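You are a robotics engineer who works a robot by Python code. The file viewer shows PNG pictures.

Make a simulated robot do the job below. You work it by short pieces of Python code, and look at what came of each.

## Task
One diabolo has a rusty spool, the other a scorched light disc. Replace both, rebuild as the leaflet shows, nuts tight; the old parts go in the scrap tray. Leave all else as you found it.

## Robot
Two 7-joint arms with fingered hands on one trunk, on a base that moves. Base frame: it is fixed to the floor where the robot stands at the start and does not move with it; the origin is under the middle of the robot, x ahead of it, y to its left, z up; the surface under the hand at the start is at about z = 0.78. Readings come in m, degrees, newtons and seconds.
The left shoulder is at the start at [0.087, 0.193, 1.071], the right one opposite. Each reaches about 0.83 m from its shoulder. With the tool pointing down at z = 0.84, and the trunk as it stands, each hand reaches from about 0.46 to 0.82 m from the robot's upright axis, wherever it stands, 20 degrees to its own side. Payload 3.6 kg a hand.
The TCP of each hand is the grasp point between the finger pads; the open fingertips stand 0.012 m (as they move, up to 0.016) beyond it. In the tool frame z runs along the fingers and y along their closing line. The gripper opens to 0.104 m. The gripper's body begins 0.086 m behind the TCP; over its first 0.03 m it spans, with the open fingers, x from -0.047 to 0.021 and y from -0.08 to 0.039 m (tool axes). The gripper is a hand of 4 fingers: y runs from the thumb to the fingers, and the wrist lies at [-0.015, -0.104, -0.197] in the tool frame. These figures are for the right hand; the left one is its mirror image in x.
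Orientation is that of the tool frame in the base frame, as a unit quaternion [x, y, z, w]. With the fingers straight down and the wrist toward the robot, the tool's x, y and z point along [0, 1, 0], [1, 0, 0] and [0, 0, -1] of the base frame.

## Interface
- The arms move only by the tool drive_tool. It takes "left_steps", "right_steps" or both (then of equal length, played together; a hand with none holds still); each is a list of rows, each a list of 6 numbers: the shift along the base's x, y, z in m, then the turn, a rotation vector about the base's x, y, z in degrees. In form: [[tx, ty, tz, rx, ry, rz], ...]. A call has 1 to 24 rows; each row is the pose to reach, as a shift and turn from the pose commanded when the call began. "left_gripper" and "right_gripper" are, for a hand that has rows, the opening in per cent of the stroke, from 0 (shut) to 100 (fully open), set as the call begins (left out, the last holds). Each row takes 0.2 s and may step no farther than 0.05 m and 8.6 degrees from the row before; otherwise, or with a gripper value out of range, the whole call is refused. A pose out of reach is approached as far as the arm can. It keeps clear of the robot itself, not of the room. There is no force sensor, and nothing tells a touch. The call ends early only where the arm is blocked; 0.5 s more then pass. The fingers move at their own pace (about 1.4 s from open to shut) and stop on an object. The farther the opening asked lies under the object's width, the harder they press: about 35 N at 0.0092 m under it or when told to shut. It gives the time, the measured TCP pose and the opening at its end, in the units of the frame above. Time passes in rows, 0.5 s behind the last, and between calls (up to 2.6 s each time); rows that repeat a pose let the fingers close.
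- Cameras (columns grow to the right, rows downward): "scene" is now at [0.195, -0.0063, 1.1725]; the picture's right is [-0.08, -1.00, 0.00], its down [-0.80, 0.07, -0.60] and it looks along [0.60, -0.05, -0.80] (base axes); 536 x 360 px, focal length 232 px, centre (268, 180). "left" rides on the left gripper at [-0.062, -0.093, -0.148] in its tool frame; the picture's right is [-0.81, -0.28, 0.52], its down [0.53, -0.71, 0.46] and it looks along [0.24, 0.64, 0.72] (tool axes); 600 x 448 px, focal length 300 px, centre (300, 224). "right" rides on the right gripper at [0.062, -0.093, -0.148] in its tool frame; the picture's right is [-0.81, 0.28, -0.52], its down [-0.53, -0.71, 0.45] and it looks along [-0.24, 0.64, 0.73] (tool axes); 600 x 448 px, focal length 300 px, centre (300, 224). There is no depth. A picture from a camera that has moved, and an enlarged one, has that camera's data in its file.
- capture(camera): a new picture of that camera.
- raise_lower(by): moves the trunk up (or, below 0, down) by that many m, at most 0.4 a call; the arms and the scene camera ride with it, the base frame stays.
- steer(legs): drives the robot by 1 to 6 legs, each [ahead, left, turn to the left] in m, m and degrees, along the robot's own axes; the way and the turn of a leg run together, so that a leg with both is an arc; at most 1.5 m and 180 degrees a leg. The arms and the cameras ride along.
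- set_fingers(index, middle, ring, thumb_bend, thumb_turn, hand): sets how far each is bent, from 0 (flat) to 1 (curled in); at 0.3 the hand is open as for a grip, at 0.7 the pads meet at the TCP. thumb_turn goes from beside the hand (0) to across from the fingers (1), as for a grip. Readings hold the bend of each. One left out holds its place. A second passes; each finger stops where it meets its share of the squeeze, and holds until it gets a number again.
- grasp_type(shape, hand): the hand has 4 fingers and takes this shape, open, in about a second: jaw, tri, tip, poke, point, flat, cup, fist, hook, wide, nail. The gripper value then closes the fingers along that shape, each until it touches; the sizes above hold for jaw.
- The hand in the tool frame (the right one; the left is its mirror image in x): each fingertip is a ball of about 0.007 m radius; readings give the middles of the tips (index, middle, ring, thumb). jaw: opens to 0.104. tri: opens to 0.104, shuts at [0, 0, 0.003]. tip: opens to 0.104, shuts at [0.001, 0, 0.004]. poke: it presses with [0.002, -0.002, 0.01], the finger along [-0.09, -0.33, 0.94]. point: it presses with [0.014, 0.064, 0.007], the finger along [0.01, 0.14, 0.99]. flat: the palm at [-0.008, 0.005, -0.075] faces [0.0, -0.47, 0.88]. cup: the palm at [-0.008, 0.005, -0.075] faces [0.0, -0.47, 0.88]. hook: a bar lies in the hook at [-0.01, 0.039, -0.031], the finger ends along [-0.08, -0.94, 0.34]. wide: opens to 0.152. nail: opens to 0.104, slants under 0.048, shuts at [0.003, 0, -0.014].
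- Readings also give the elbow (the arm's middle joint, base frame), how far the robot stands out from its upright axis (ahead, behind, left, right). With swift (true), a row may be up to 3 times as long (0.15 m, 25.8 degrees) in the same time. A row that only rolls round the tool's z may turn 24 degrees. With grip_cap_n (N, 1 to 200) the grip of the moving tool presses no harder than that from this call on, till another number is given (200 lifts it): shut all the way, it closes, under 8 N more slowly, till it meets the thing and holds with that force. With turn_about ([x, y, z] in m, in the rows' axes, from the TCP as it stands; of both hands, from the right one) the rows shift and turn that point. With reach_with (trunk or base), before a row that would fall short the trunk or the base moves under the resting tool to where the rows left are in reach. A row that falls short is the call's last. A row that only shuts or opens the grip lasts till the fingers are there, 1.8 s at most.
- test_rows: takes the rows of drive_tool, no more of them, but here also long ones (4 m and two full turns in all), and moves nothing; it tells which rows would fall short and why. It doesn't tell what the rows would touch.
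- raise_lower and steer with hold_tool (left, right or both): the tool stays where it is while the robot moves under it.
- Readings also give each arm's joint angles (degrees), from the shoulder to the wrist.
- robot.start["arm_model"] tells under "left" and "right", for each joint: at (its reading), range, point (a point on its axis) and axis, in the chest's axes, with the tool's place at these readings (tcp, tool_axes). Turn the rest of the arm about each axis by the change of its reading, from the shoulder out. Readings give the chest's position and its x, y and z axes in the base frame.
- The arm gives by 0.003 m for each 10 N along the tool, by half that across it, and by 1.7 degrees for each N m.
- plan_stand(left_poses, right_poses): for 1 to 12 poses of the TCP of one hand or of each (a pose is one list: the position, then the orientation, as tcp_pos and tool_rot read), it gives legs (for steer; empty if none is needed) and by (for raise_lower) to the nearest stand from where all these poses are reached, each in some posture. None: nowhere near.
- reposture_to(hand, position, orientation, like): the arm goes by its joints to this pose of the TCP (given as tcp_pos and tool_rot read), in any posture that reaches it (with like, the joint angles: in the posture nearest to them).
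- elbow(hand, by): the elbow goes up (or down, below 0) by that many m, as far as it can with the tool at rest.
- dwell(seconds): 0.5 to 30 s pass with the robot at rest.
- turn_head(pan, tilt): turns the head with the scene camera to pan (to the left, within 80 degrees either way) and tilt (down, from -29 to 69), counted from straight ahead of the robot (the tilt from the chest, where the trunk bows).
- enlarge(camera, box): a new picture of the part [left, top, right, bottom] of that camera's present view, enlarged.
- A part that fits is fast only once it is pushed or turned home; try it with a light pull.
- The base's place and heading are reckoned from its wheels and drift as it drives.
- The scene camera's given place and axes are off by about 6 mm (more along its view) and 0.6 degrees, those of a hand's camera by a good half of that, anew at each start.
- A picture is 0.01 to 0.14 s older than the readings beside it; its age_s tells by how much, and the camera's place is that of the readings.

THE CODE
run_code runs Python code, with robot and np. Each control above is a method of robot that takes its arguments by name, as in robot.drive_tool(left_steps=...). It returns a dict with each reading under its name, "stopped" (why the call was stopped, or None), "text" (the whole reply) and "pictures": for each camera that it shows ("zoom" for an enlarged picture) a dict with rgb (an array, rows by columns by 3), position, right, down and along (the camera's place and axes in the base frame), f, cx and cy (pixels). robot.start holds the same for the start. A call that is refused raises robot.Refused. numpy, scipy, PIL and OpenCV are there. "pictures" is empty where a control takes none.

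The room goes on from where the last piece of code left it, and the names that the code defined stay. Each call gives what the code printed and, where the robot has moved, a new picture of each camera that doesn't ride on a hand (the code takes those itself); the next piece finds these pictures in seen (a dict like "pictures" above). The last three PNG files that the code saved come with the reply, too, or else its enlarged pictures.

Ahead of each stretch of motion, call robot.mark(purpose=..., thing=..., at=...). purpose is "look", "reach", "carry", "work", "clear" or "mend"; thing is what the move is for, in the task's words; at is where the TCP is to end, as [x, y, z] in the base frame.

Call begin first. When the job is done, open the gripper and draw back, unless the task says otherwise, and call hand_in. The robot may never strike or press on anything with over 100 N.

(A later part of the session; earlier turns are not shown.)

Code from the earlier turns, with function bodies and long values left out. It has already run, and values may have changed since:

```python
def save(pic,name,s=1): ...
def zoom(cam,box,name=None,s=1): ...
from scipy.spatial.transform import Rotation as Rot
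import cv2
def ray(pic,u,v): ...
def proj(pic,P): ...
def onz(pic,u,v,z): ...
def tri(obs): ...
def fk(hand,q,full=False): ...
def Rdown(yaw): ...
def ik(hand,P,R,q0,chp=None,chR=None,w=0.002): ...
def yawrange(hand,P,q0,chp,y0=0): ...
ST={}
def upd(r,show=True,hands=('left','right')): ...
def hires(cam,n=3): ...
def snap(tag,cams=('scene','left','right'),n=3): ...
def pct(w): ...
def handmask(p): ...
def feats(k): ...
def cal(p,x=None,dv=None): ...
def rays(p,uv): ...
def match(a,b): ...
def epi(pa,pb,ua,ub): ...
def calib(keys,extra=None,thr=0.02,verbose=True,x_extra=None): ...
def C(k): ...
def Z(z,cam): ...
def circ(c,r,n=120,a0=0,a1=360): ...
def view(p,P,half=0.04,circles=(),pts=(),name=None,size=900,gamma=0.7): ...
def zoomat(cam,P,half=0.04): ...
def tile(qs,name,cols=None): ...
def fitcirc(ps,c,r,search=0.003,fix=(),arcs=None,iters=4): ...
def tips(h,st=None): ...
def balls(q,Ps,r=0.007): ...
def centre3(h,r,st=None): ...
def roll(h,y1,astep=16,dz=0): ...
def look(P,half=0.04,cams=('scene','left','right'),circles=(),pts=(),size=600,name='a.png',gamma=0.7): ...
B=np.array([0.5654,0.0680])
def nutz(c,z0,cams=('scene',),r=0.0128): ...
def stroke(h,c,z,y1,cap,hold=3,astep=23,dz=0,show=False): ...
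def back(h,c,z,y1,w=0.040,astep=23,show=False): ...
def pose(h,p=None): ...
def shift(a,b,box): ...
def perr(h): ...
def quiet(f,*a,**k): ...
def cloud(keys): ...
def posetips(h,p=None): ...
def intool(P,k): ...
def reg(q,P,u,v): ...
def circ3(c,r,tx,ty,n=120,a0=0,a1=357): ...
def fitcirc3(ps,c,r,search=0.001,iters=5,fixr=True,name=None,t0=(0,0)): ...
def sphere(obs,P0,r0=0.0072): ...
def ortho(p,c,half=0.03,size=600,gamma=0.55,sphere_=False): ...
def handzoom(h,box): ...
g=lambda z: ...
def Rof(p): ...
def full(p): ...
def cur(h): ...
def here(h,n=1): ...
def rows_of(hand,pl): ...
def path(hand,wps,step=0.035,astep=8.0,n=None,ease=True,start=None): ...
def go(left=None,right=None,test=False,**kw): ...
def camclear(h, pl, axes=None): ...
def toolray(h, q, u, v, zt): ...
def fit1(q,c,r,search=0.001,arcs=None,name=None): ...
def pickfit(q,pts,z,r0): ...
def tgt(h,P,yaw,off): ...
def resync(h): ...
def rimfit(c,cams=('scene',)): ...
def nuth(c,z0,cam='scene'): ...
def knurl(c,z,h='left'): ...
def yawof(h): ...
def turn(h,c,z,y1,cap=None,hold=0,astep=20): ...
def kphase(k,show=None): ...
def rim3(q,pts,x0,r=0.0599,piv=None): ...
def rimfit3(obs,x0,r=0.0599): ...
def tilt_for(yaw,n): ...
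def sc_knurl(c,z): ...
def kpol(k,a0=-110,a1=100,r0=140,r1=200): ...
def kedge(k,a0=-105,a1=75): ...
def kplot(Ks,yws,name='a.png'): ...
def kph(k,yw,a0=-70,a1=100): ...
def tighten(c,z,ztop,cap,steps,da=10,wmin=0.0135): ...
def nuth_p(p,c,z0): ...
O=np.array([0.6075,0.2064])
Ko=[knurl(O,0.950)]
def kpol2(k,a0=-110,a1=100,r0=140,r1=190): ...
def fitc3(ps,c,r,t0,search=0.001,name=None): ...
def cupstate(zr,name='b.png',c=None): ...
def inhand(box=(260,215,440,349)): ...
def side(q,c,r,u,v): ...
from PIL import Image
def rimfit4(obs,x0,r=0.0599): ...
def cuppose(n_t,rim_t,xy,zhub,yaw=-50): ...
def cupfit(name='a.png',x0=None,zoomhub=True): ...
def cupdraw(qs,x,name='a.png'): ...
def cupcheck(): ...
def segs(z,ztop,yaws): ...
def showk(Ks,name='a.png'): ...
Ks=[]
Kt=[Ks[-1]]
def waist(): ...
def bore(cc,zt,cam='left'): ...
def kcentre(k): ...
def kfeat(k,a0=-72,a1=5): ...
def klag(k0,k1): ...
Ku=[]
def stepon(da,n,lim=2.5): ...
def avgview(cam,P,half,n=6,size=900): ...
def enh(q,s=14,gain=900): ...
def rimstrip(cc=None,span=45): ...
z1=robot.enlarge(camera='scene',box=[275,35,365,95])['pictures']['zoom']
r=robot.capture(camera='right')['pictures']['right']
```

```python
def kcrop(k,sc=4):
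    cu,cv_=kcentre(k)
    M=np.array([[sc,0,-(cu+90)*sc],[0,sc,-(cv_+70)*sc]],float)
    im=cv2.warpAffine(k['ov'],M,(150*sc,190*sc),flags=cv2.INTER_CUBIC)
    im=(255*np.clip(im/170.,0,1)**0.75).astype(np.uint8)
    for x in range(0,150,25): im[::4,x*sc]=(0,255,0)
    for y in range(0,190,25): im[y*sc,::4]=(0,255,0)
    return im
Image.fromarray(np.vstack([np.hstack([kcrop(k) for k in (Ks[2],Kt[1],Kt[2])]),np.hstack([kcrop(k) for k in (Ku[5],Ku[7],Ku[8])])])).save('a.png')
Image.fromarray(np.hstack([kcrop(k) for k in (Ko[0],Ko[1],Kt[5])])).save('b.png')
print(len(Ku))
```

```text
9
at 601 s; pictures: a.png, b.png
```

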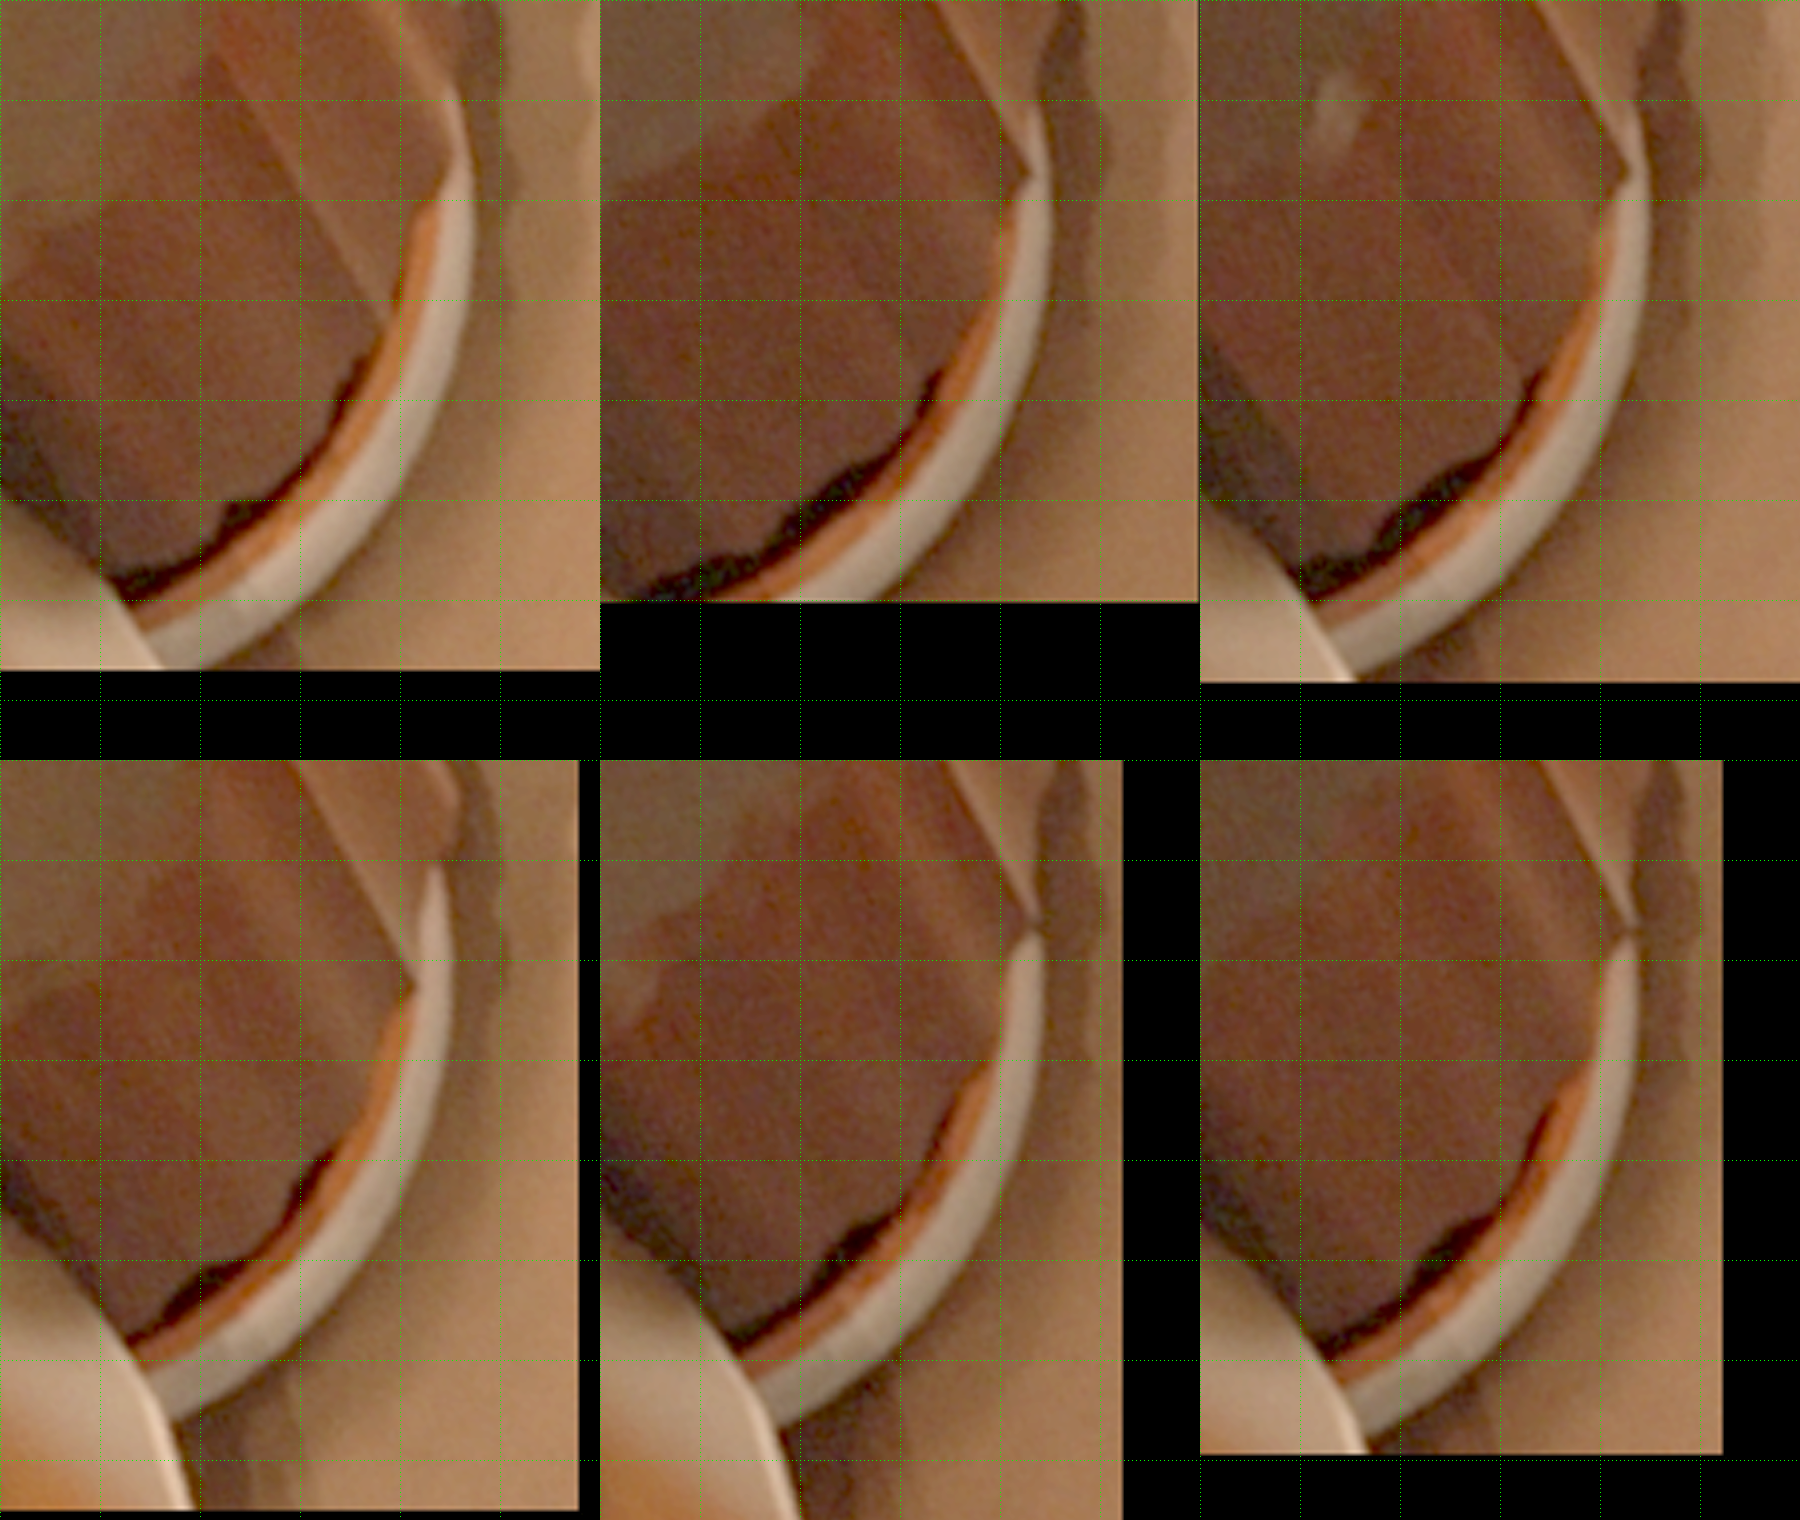

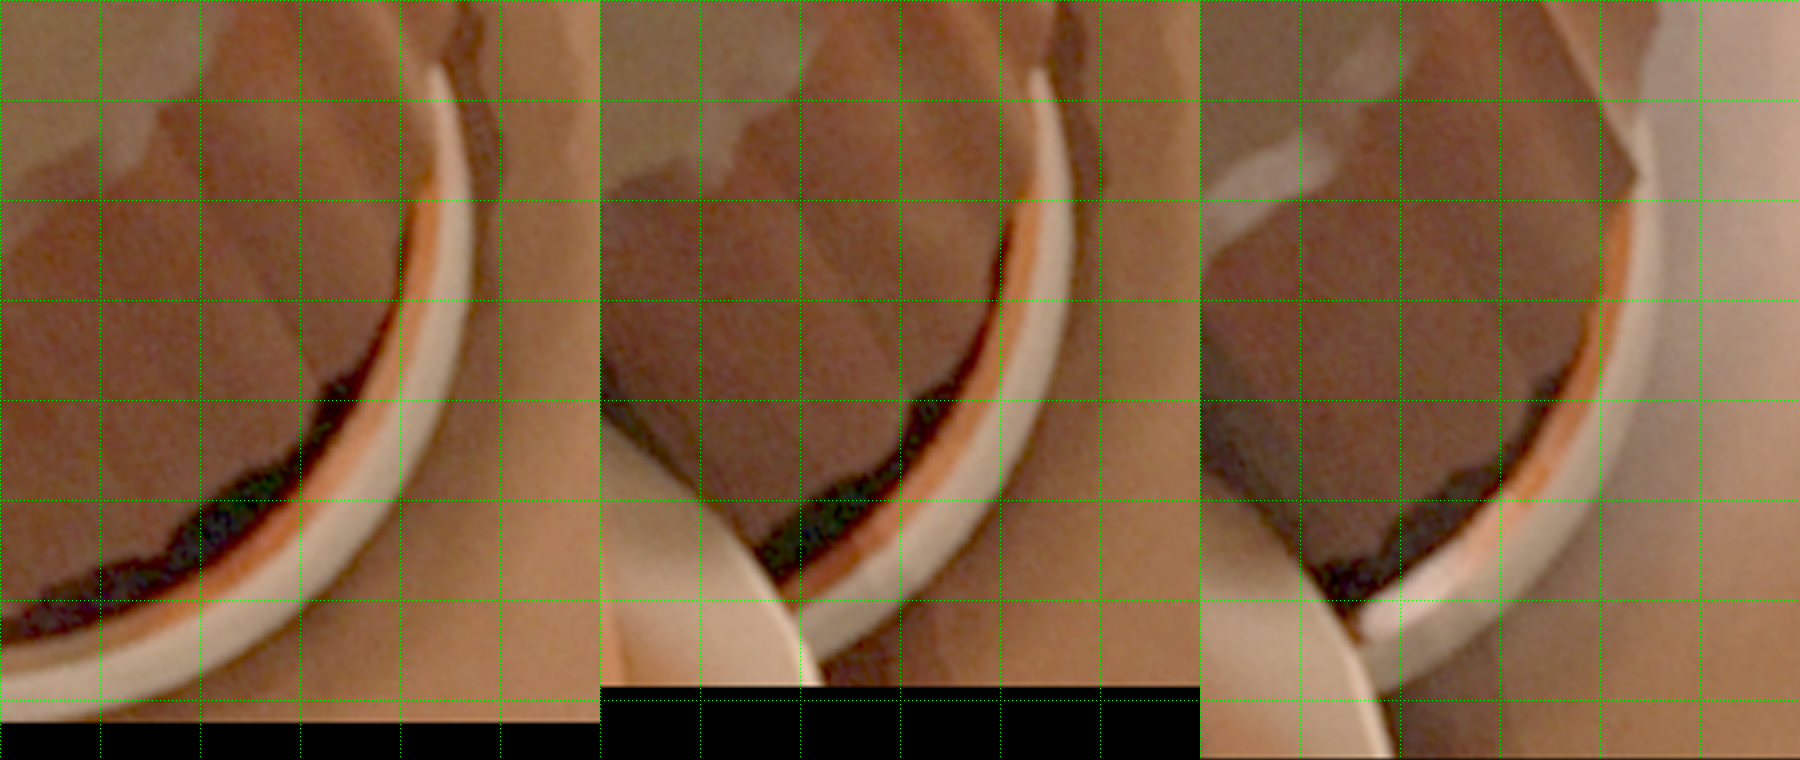

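```python
stepon(12,6,lim=3.5)
showk(Ku[-4:])
Image.fromarray(np.hstack([kcrop(k) for k in (Kt[5],Kt[6],Ku[-1])])).save('c.png')
```

```text
601.7 yaw -32.0 -31.9 [0.6098, 0.2053, 0.9487] 0.0133 [-0.0088, 0.0121, 0.0033] [0.0087, 0.0059, 0.0009] [0.0119, -0.0041, -0.0017]
    lag [(-3.0, 0.15), (12.75, 0.14), (2.0, 0.09)] (np.int64(323), np.int64(243))
stop
at 602 s; pictures: scene, a.png, b.png, c.png
```

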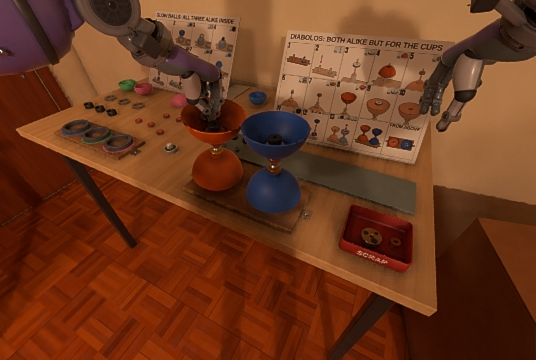

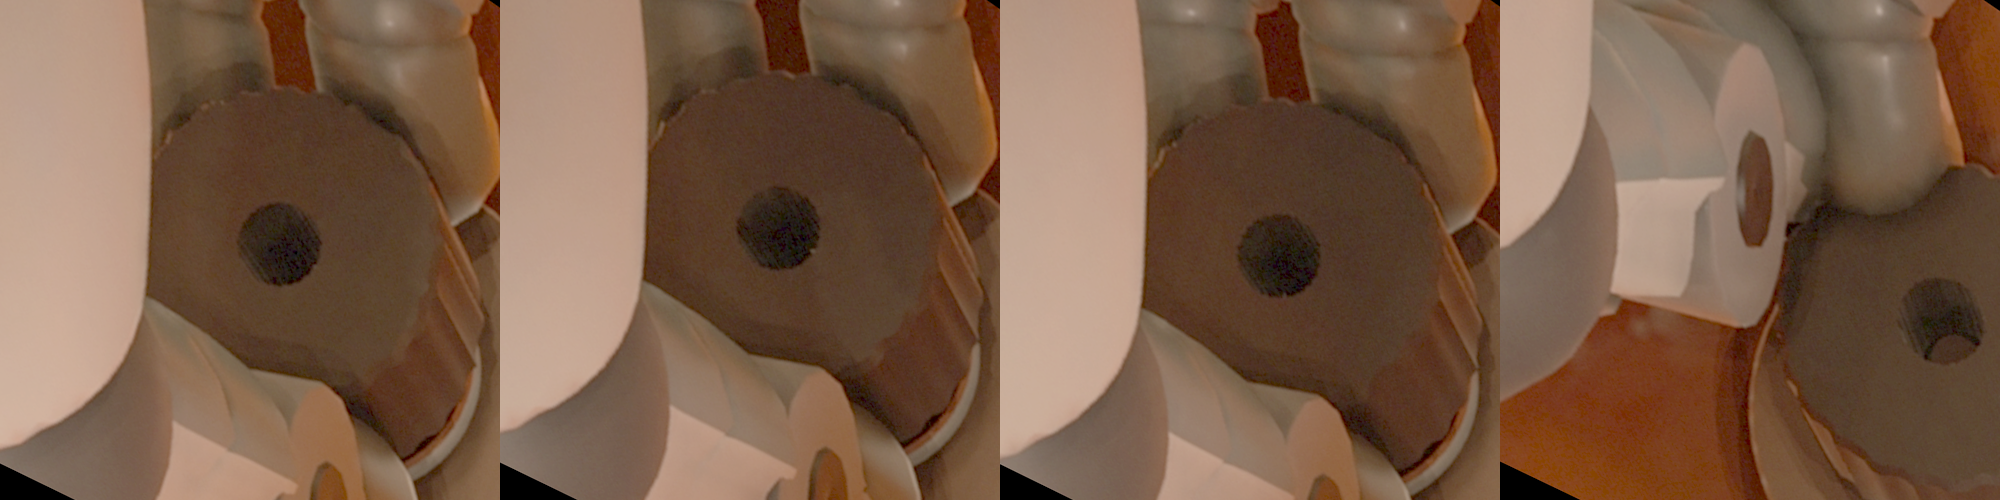

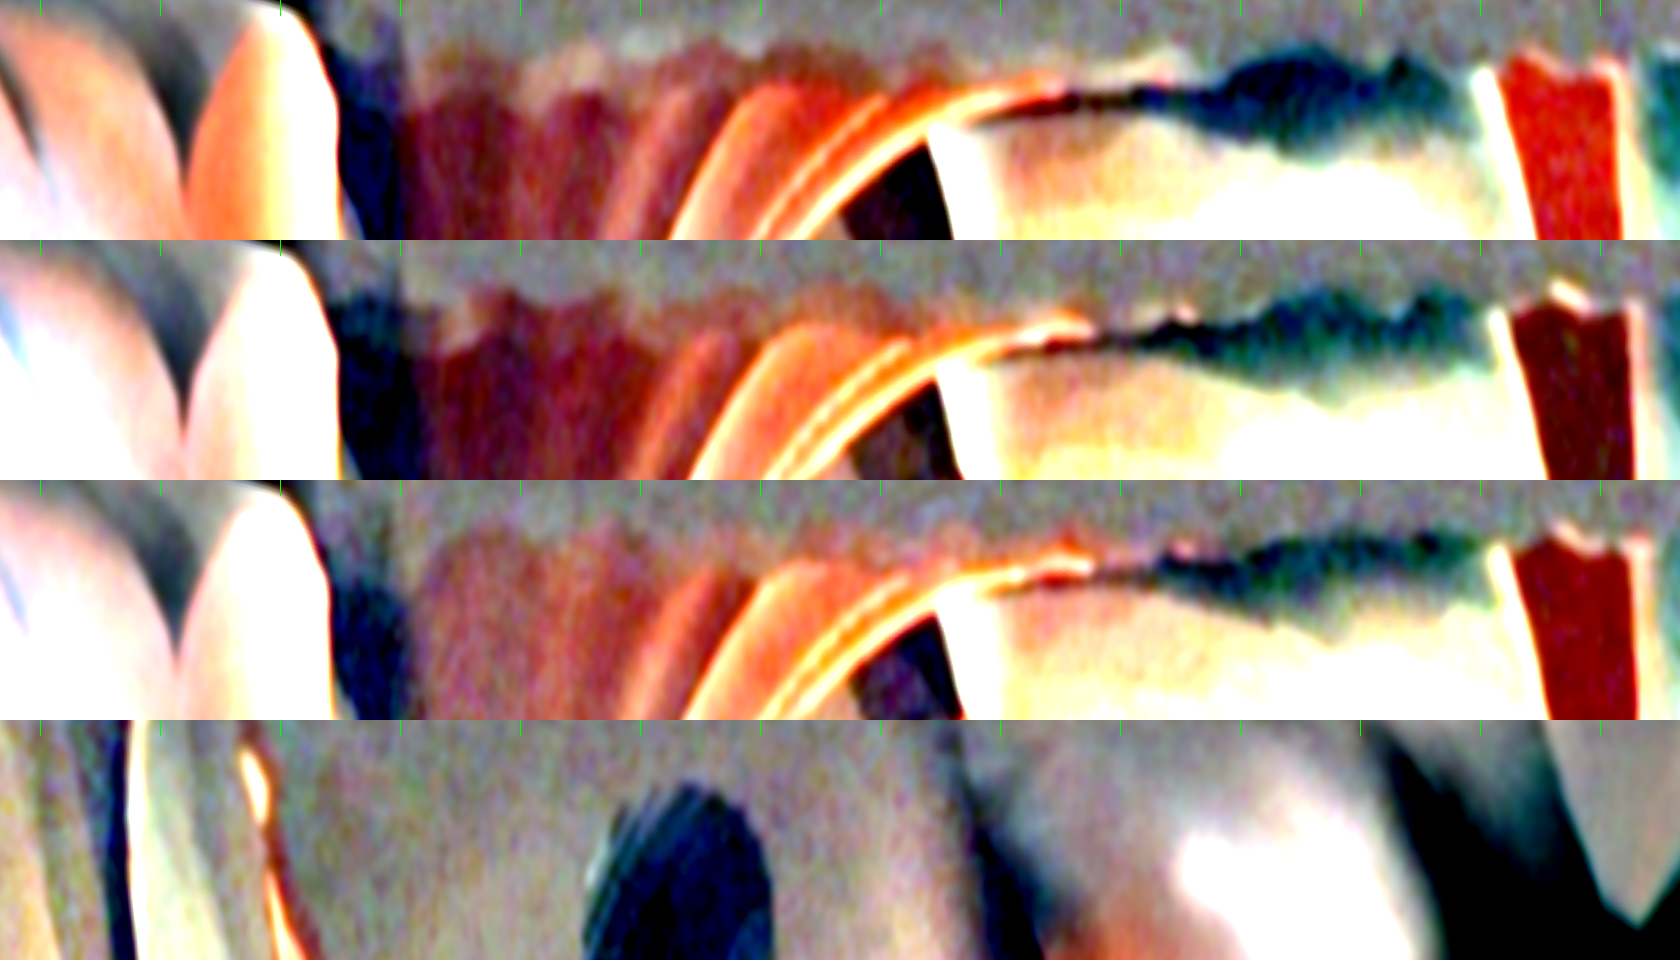

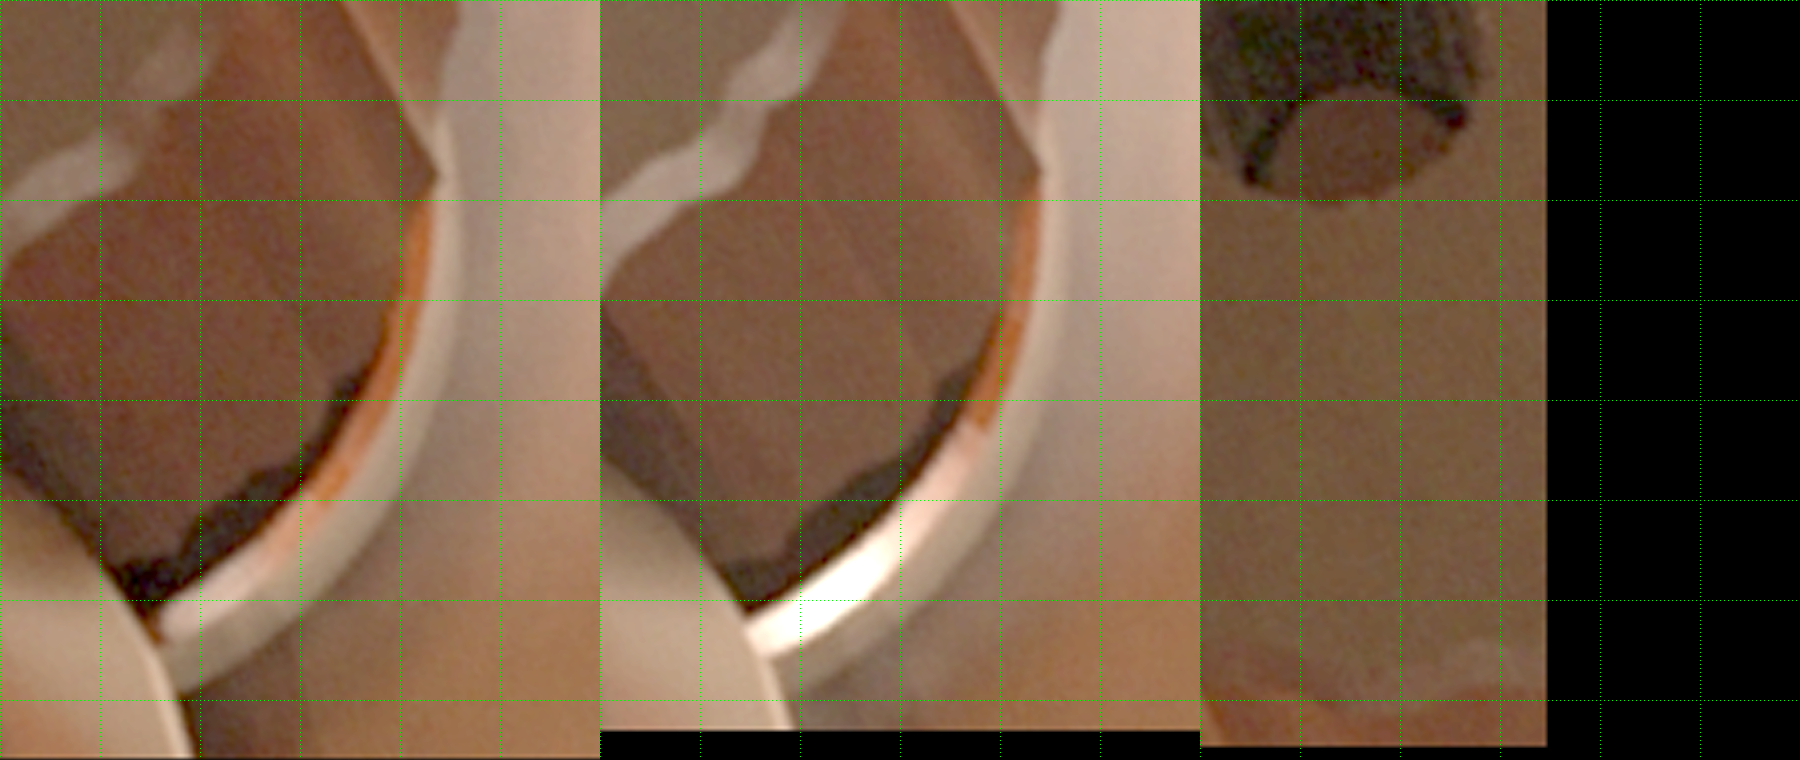

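```python
print(ST['left_bend'],ST['left_fingertips'],posetips('left'))
qs=look([0.603,0.195,0.945],0.085,cams=('scene','left'),size=950,name='a.png',gamma=0.55,circles=[([*O,0.9706],0.0599)])
q3=look([0.605,0.2,0.88],0.13,cams=('scene',),size=900,name='b.png',gamma=0.55)
```

```text
[0.67, 0.71, 1.0, 0.65, 1.0] [[-0.0088, 0.0121, 0.0033], [0.0087, 0.0059, 0.0009], [0.0249, -0.0039, -0.0652], [0.0119, -0.0041, -0.0017]] [[0.6132 0.1892 0.9497]
 [0.6173 0.2073 0.9518]
 [0.6174 0.2274 1.0175]
 [0.6105 0.2154 0.9542]]
at 607 s; pictures: a.png, b.png
```

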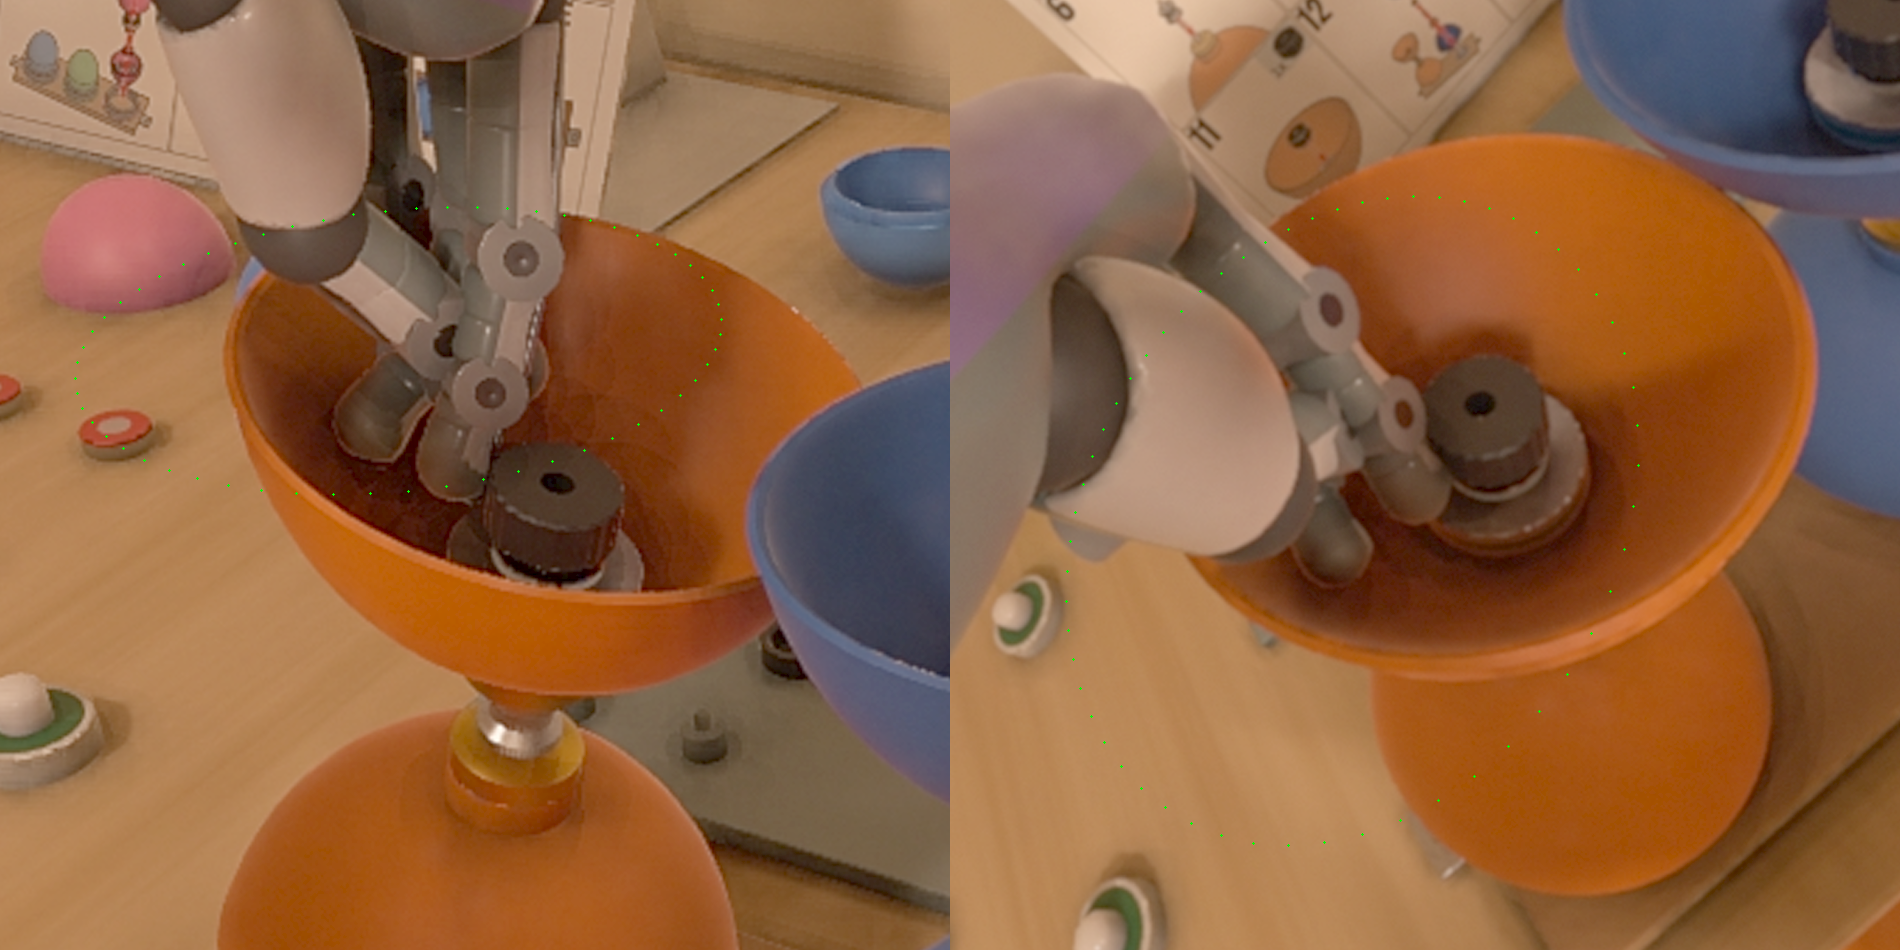

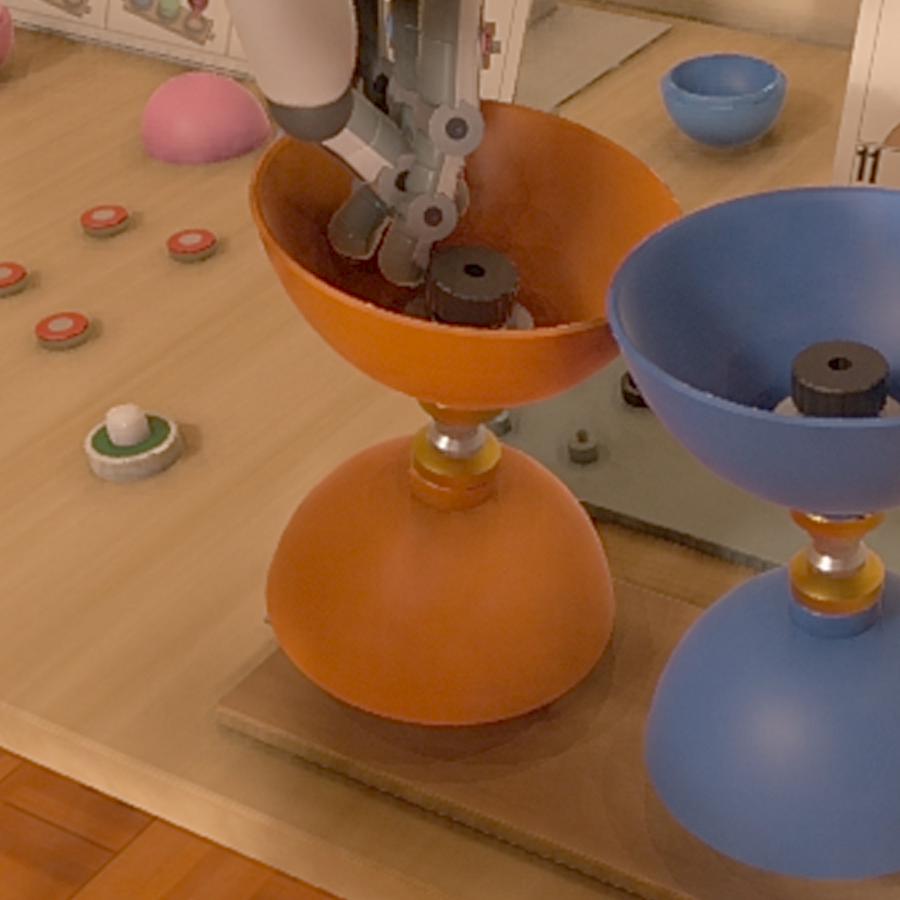

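```python
r=robot.capture(camera='left');print([k for k in r.keys()][:40])
obs=[(qs[0],[(225,355),(245,290),(580,214),(680,243),(760,283),(830,345),(240,425),(300,505),(400,565),(500,592),(620,604),(720,598)]),
(qs[1],[(330,217),(420,165),(520,138),(620,135),(700,152),(780,197),(840,265),(866,350),(250,563),(320,627),(420,668)])]
x,res=rimfit4(obs,np.r_[0.59,0.175,0.966,0.25,-0.15]);print(x[:3],np.degrees(x[3:]),res)
n=Rot.from_rotvec([x[3],x[4],0]).apply([0,0,1]);print('n',n,np.degrees(np.arccos(n[2])))
Nn,e=tri([(qs[0],558,483),(qs[1],530,403)]);print('nut',Nn,e,'below rim',(x[:3]-Nn)@n, 'off axis',np.cross(x[:3]-Nn,n))
for zz in(0.84,0.845,0.85,0.855): print(zz,x[:3]-n*(x[2]-zz)/n[2])
print('blue',rimfit(B),nuth(B,0.95))
cupdraw(qs,x)
t=robot.test_rows(left_steps=[[0,0,0.001,0,0,0]]);print(t['text'])
```

```text
['stopped', 'text', 'taken', 'pictures']
[0.5981 0.1728 0.9669] [15.2266 -4.9904] [ 0.5 -0.5  0.   0.1  0.1  0.6  0.5 -0.5 -0.4  0.6  0.9 -0.1 -0.2 -0.3 -0.1 -0.1 -0.1  0.3  0.1 -0.1  0.6  0.1 -0.8]
n [-0.086  -0.2623  0.9611] 16.023537041103378
nut [0.6001 0.177  0.9465] [0.0, 0.0] below rim 0.020812434650967753 off axis [0.0013 0.0001 0.0002]
0.84 [0.6095 0.2074 0.84  ]
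0.845 [0.609  0.2061 0.845 ]
0.85 [0.6086 0.2047 0.85  ]
0.855 [0.6081 0.2033 0.855 ]
blue (array([0.5652, 0.0673]), np.float64(0.23)) ('rim', array([0.5654, 0.068 ]), 'nut', array([0.5653, 0.0684, 0.95  ]), 2221)
rim [0.5981 0.1728 0.9669] tilt [15.2 -5. ] hub [0.6035 0.1891 0.9072] wash [0.6013 0.1827 0.9307]
every row is in reach
left fingertips at the last pose, as now bent (base frame): [[0.6, 0.201, 0.948], [0.606, 0.218, 0.952], [0.617, 0.228, 1.014], [0.624, 0.195, 0.958]]
at 612 s; pictures: scene, a.png
```

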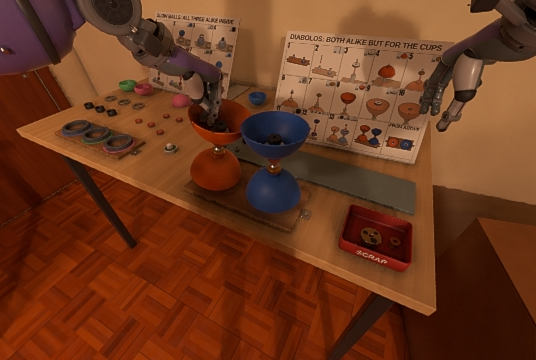

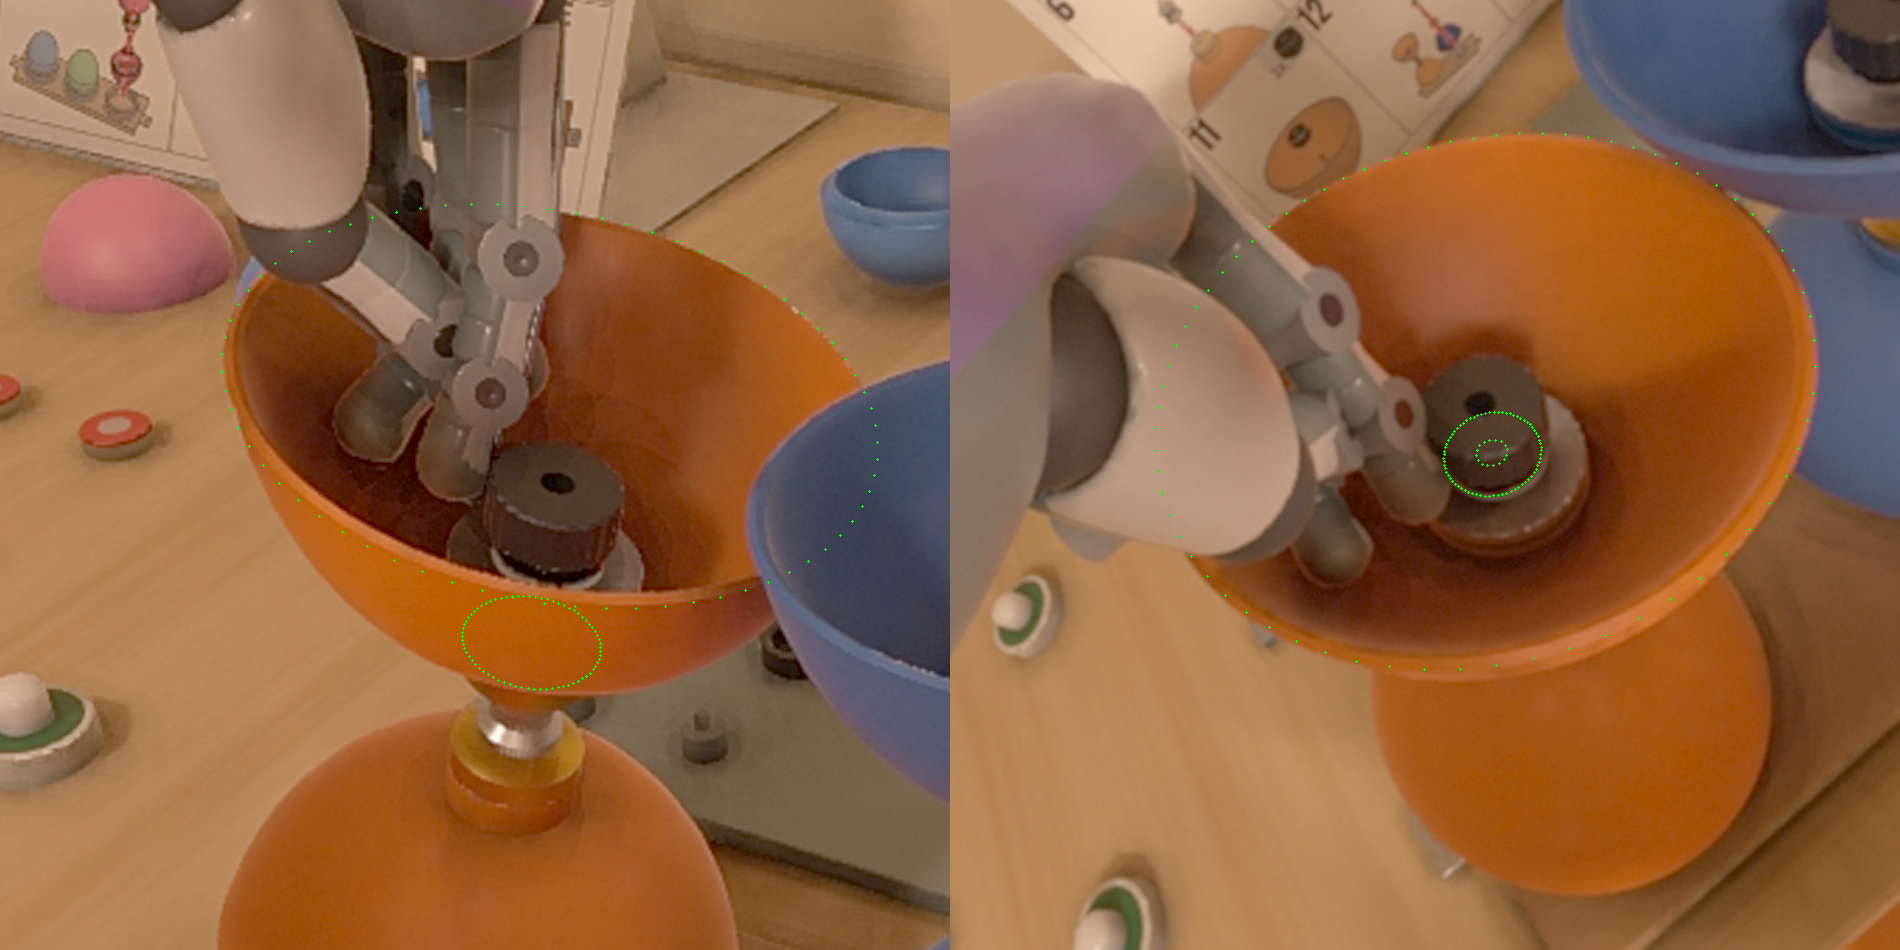

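```python
robot.mark(purpose='mend',thing='orange diabolo',at=[0.604,0.196,1.005])
p=cur('left')
pl=[p+np.r_[0,0,0.005,0,0,0],p+np.r_[-0.001,-0.003,0.018,0,0,0],p+np.r_[-0.003,-0.008,0.038,0,0,0],p+np.r_[-0.0035,-0.011,0.058,0,0,0]]
go(left=pl)
qs=look([0.603,0.19,0.965],0.095,cams=('scene','left'),size=950,name='a.png',gamma=0.55,circles=[([*O,0.9706],0.0599)])
```

```text
left t 614.3 pos [0.6023, 0.1942, 1.0069] yaw -32.1 z [ 0.002  0.001 -1.   ] w 0.0002 
  bend [0.74, 0.75, 1.0, 0.8, 1.0] tips [[-0.0058, -0.0065, -0.0008], [0.0101, -0.0089, -0.0017], [0.0249, -0.0039, -0.0652], [0.0005, 0.0177, -0.0078]] 
  q [150.2, 51.8, -103.1, 91.6, 101.2, -60.3, 7.9]
   left err mm [-1.7 -2.   1.7]
["left joints allow a turn about the tool's z of: [80.0, -150.0]"]
at 614 s; pictures: scene, a.png
```

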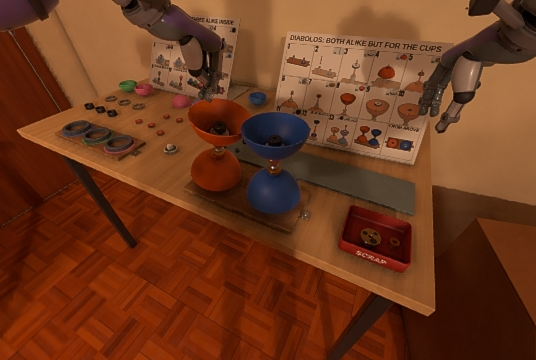

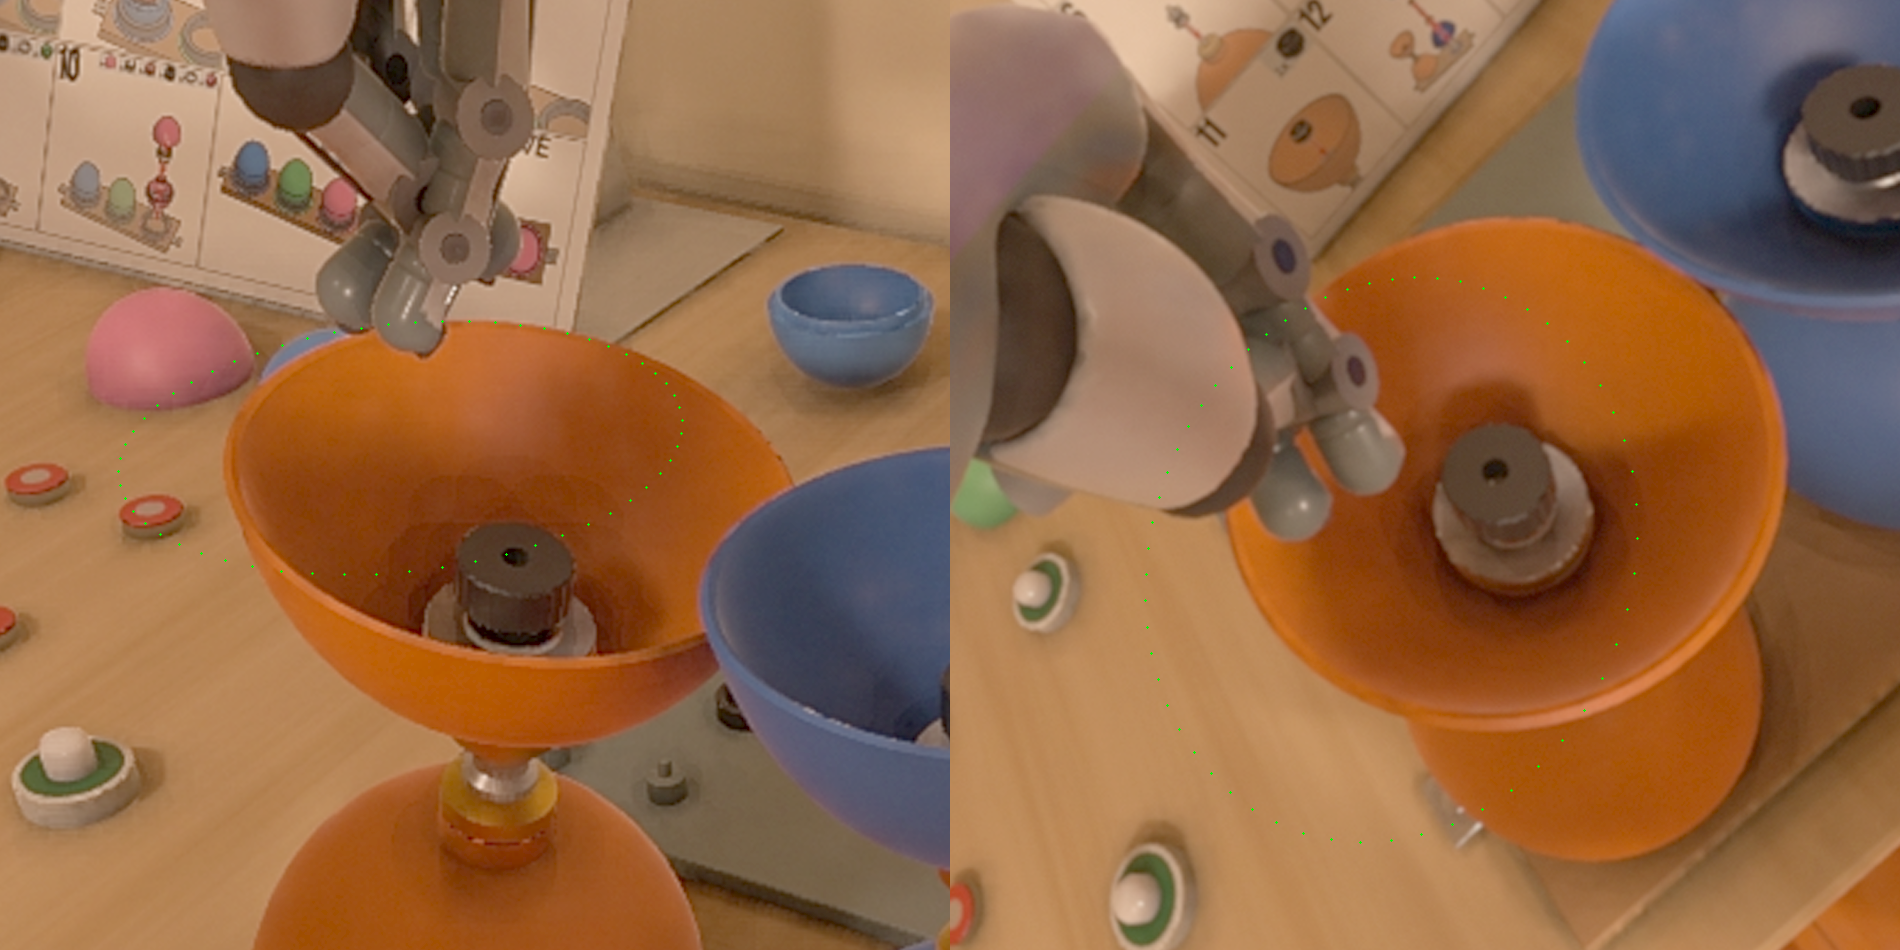

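```python
go(left=[cur('left')]*3,lg=pct(0.046),cap=20)
qs=look([0.603,0.19,0.965],0.095,cams=('scene','left'),size=950,name='a.png',gamma=0.55)
```

```text
left t 616.0 pos [0.6023, 0.1954, 1.0061] yaw -32.1 z [ 0.002  0.001 -1.   ] w 0.0455 
  bend [0.52, 0.53, 0.95, 0.53, 1.0] tips [[-0.0089, 0.031, 0.004], [0.0094, 0.0304, 0.0042], [0.0249, -0.0074, -0.0569], [-0.0003, -0.0312, 0.0024]] 
  q [150.2, 51.9, -103.0, 91.6, 101.3, -60.4, 7.8]
   left err mm [-1.7 -0.8  0.9]
["left joints allow a turn about the tool's z of: [80.0, -150.0]"]
at 616 s; pictures: scene, a.png
```

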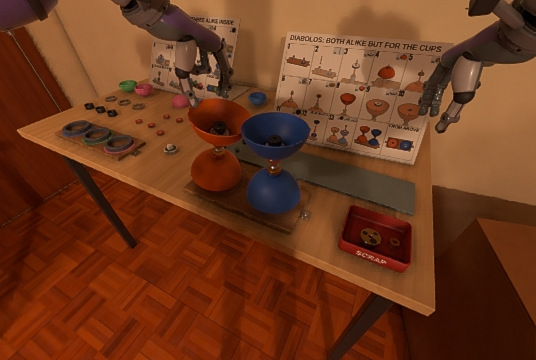

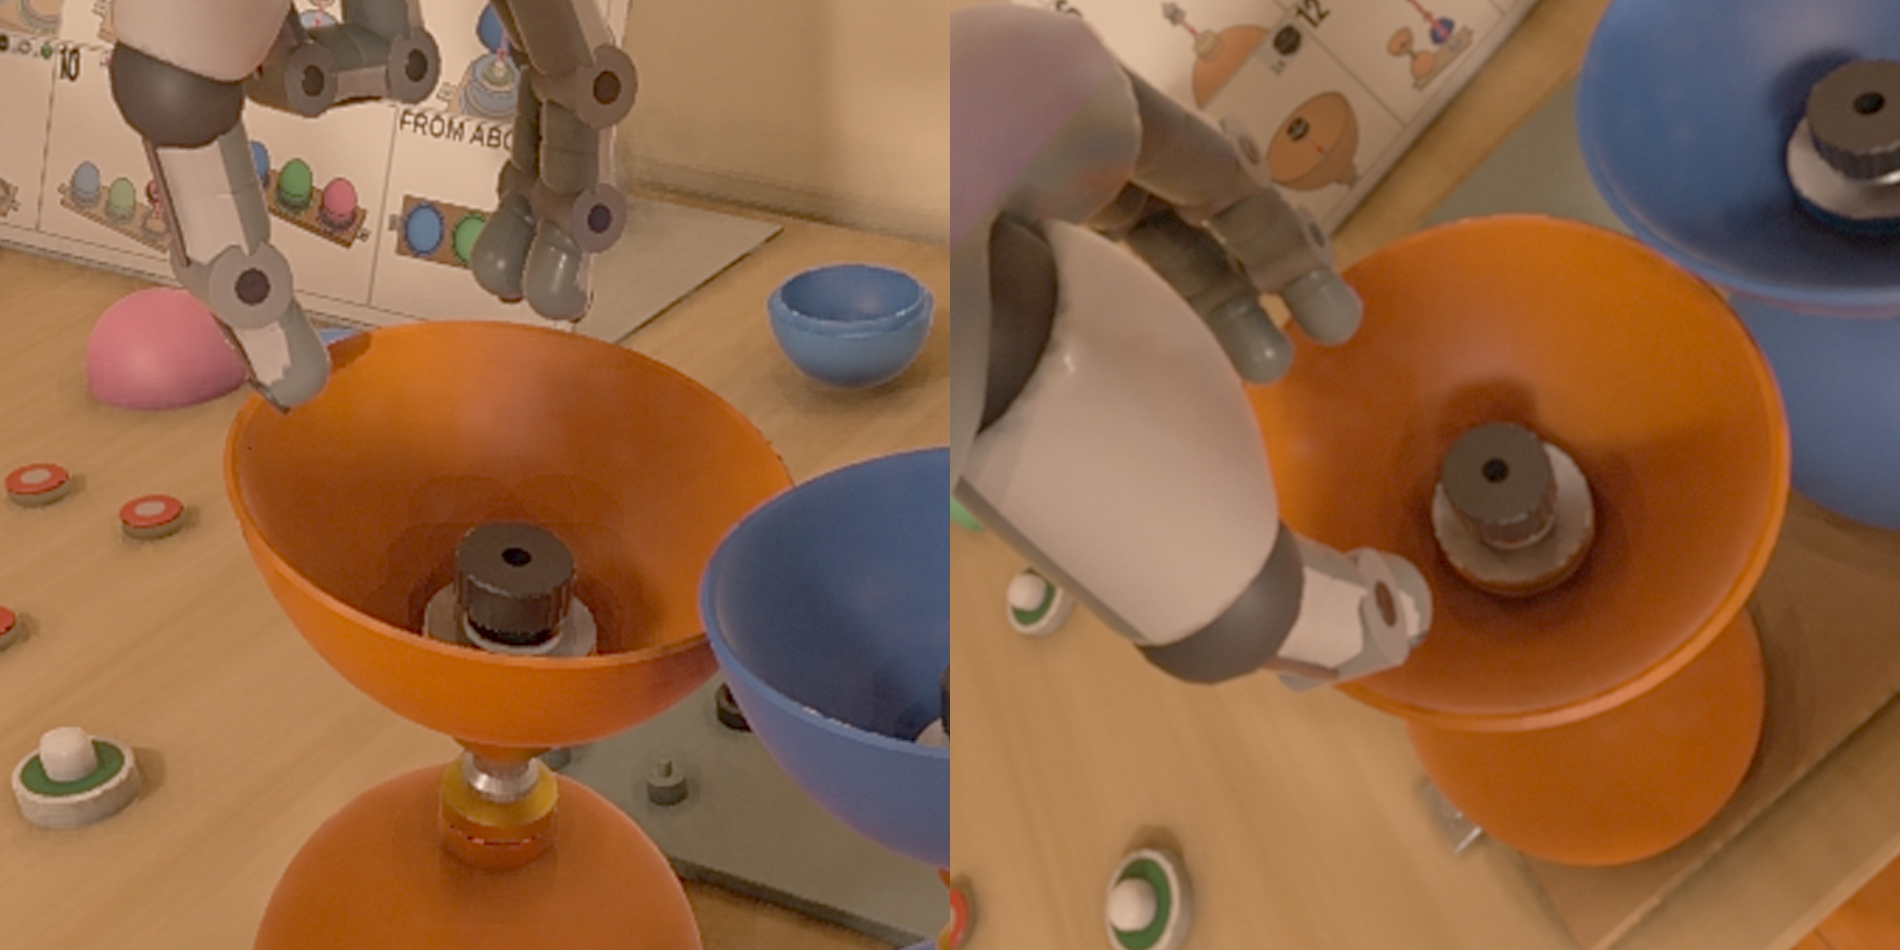

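```python
obs=[(qs[0],[(224,465),(240,410),(400,325),(480,321),(560,331),(650,360),(730,408),(780,462),(245,530),(300,594),(400,646),(500,666),(600,667),(690,650)]),
(qs[1],[(400,265),(470,231),(560,214),(640,222),(700,245),(790,308),(828,380),(839,440),(400,690),(470,714)])]
x,res=rimfit4(obs,x);print(x[:3],np.degrees(x[3:]),res)
n=Rot.from_rotvec([x[3],x[4],0]).apply([0,0,1]);print('n',n,np.degrees(np.arccos(n[2])))
Nn,e=tri([(qs[0],516,557),(qs[1],545,470)]);print('nut',Nn,e,'below rim',(x[:3]-Nn)@n)
for zz in(0.84,0.845,0.85): print(zz,x[:3]-n*(x[2]-zz)/n[2])
qo=look(Nn-0.012*n,0.026,cams=('scene','left'),size=800,name='a.png',gamma=0.5)
qb_=look([*B,0.94],0.026,cams=('scene','left'),size=800,name='b.png',gamma=0.5)
```

```text
[0.5942 0.1752 0.9691] [13.1735 -4.9687] [-0.3 -0.5 -0.2 -0.   0.3  0.8  1.3  1.4  0.1 -0.9 -0.9 -0.1  0.3  0.1 -0.8 -0.7 -0.7 -0.4  0.2 -0.8  0.   0.6  0.7  1.6]
n [-0.0859 -0.2276  0.97  ] 14.079404101713255
nut [0.5967 0.1804 0.9498] [0.0005, 0.0005] below rim 0.020157493234846453
0.84 [0.6056 0.2055 0.84  ]
0.845 [0.6051 0.2043 0.845 ]
0.85 [0.6047 0.2031 0.85  ]
at 616 s; pictures: a.png, b.png
```

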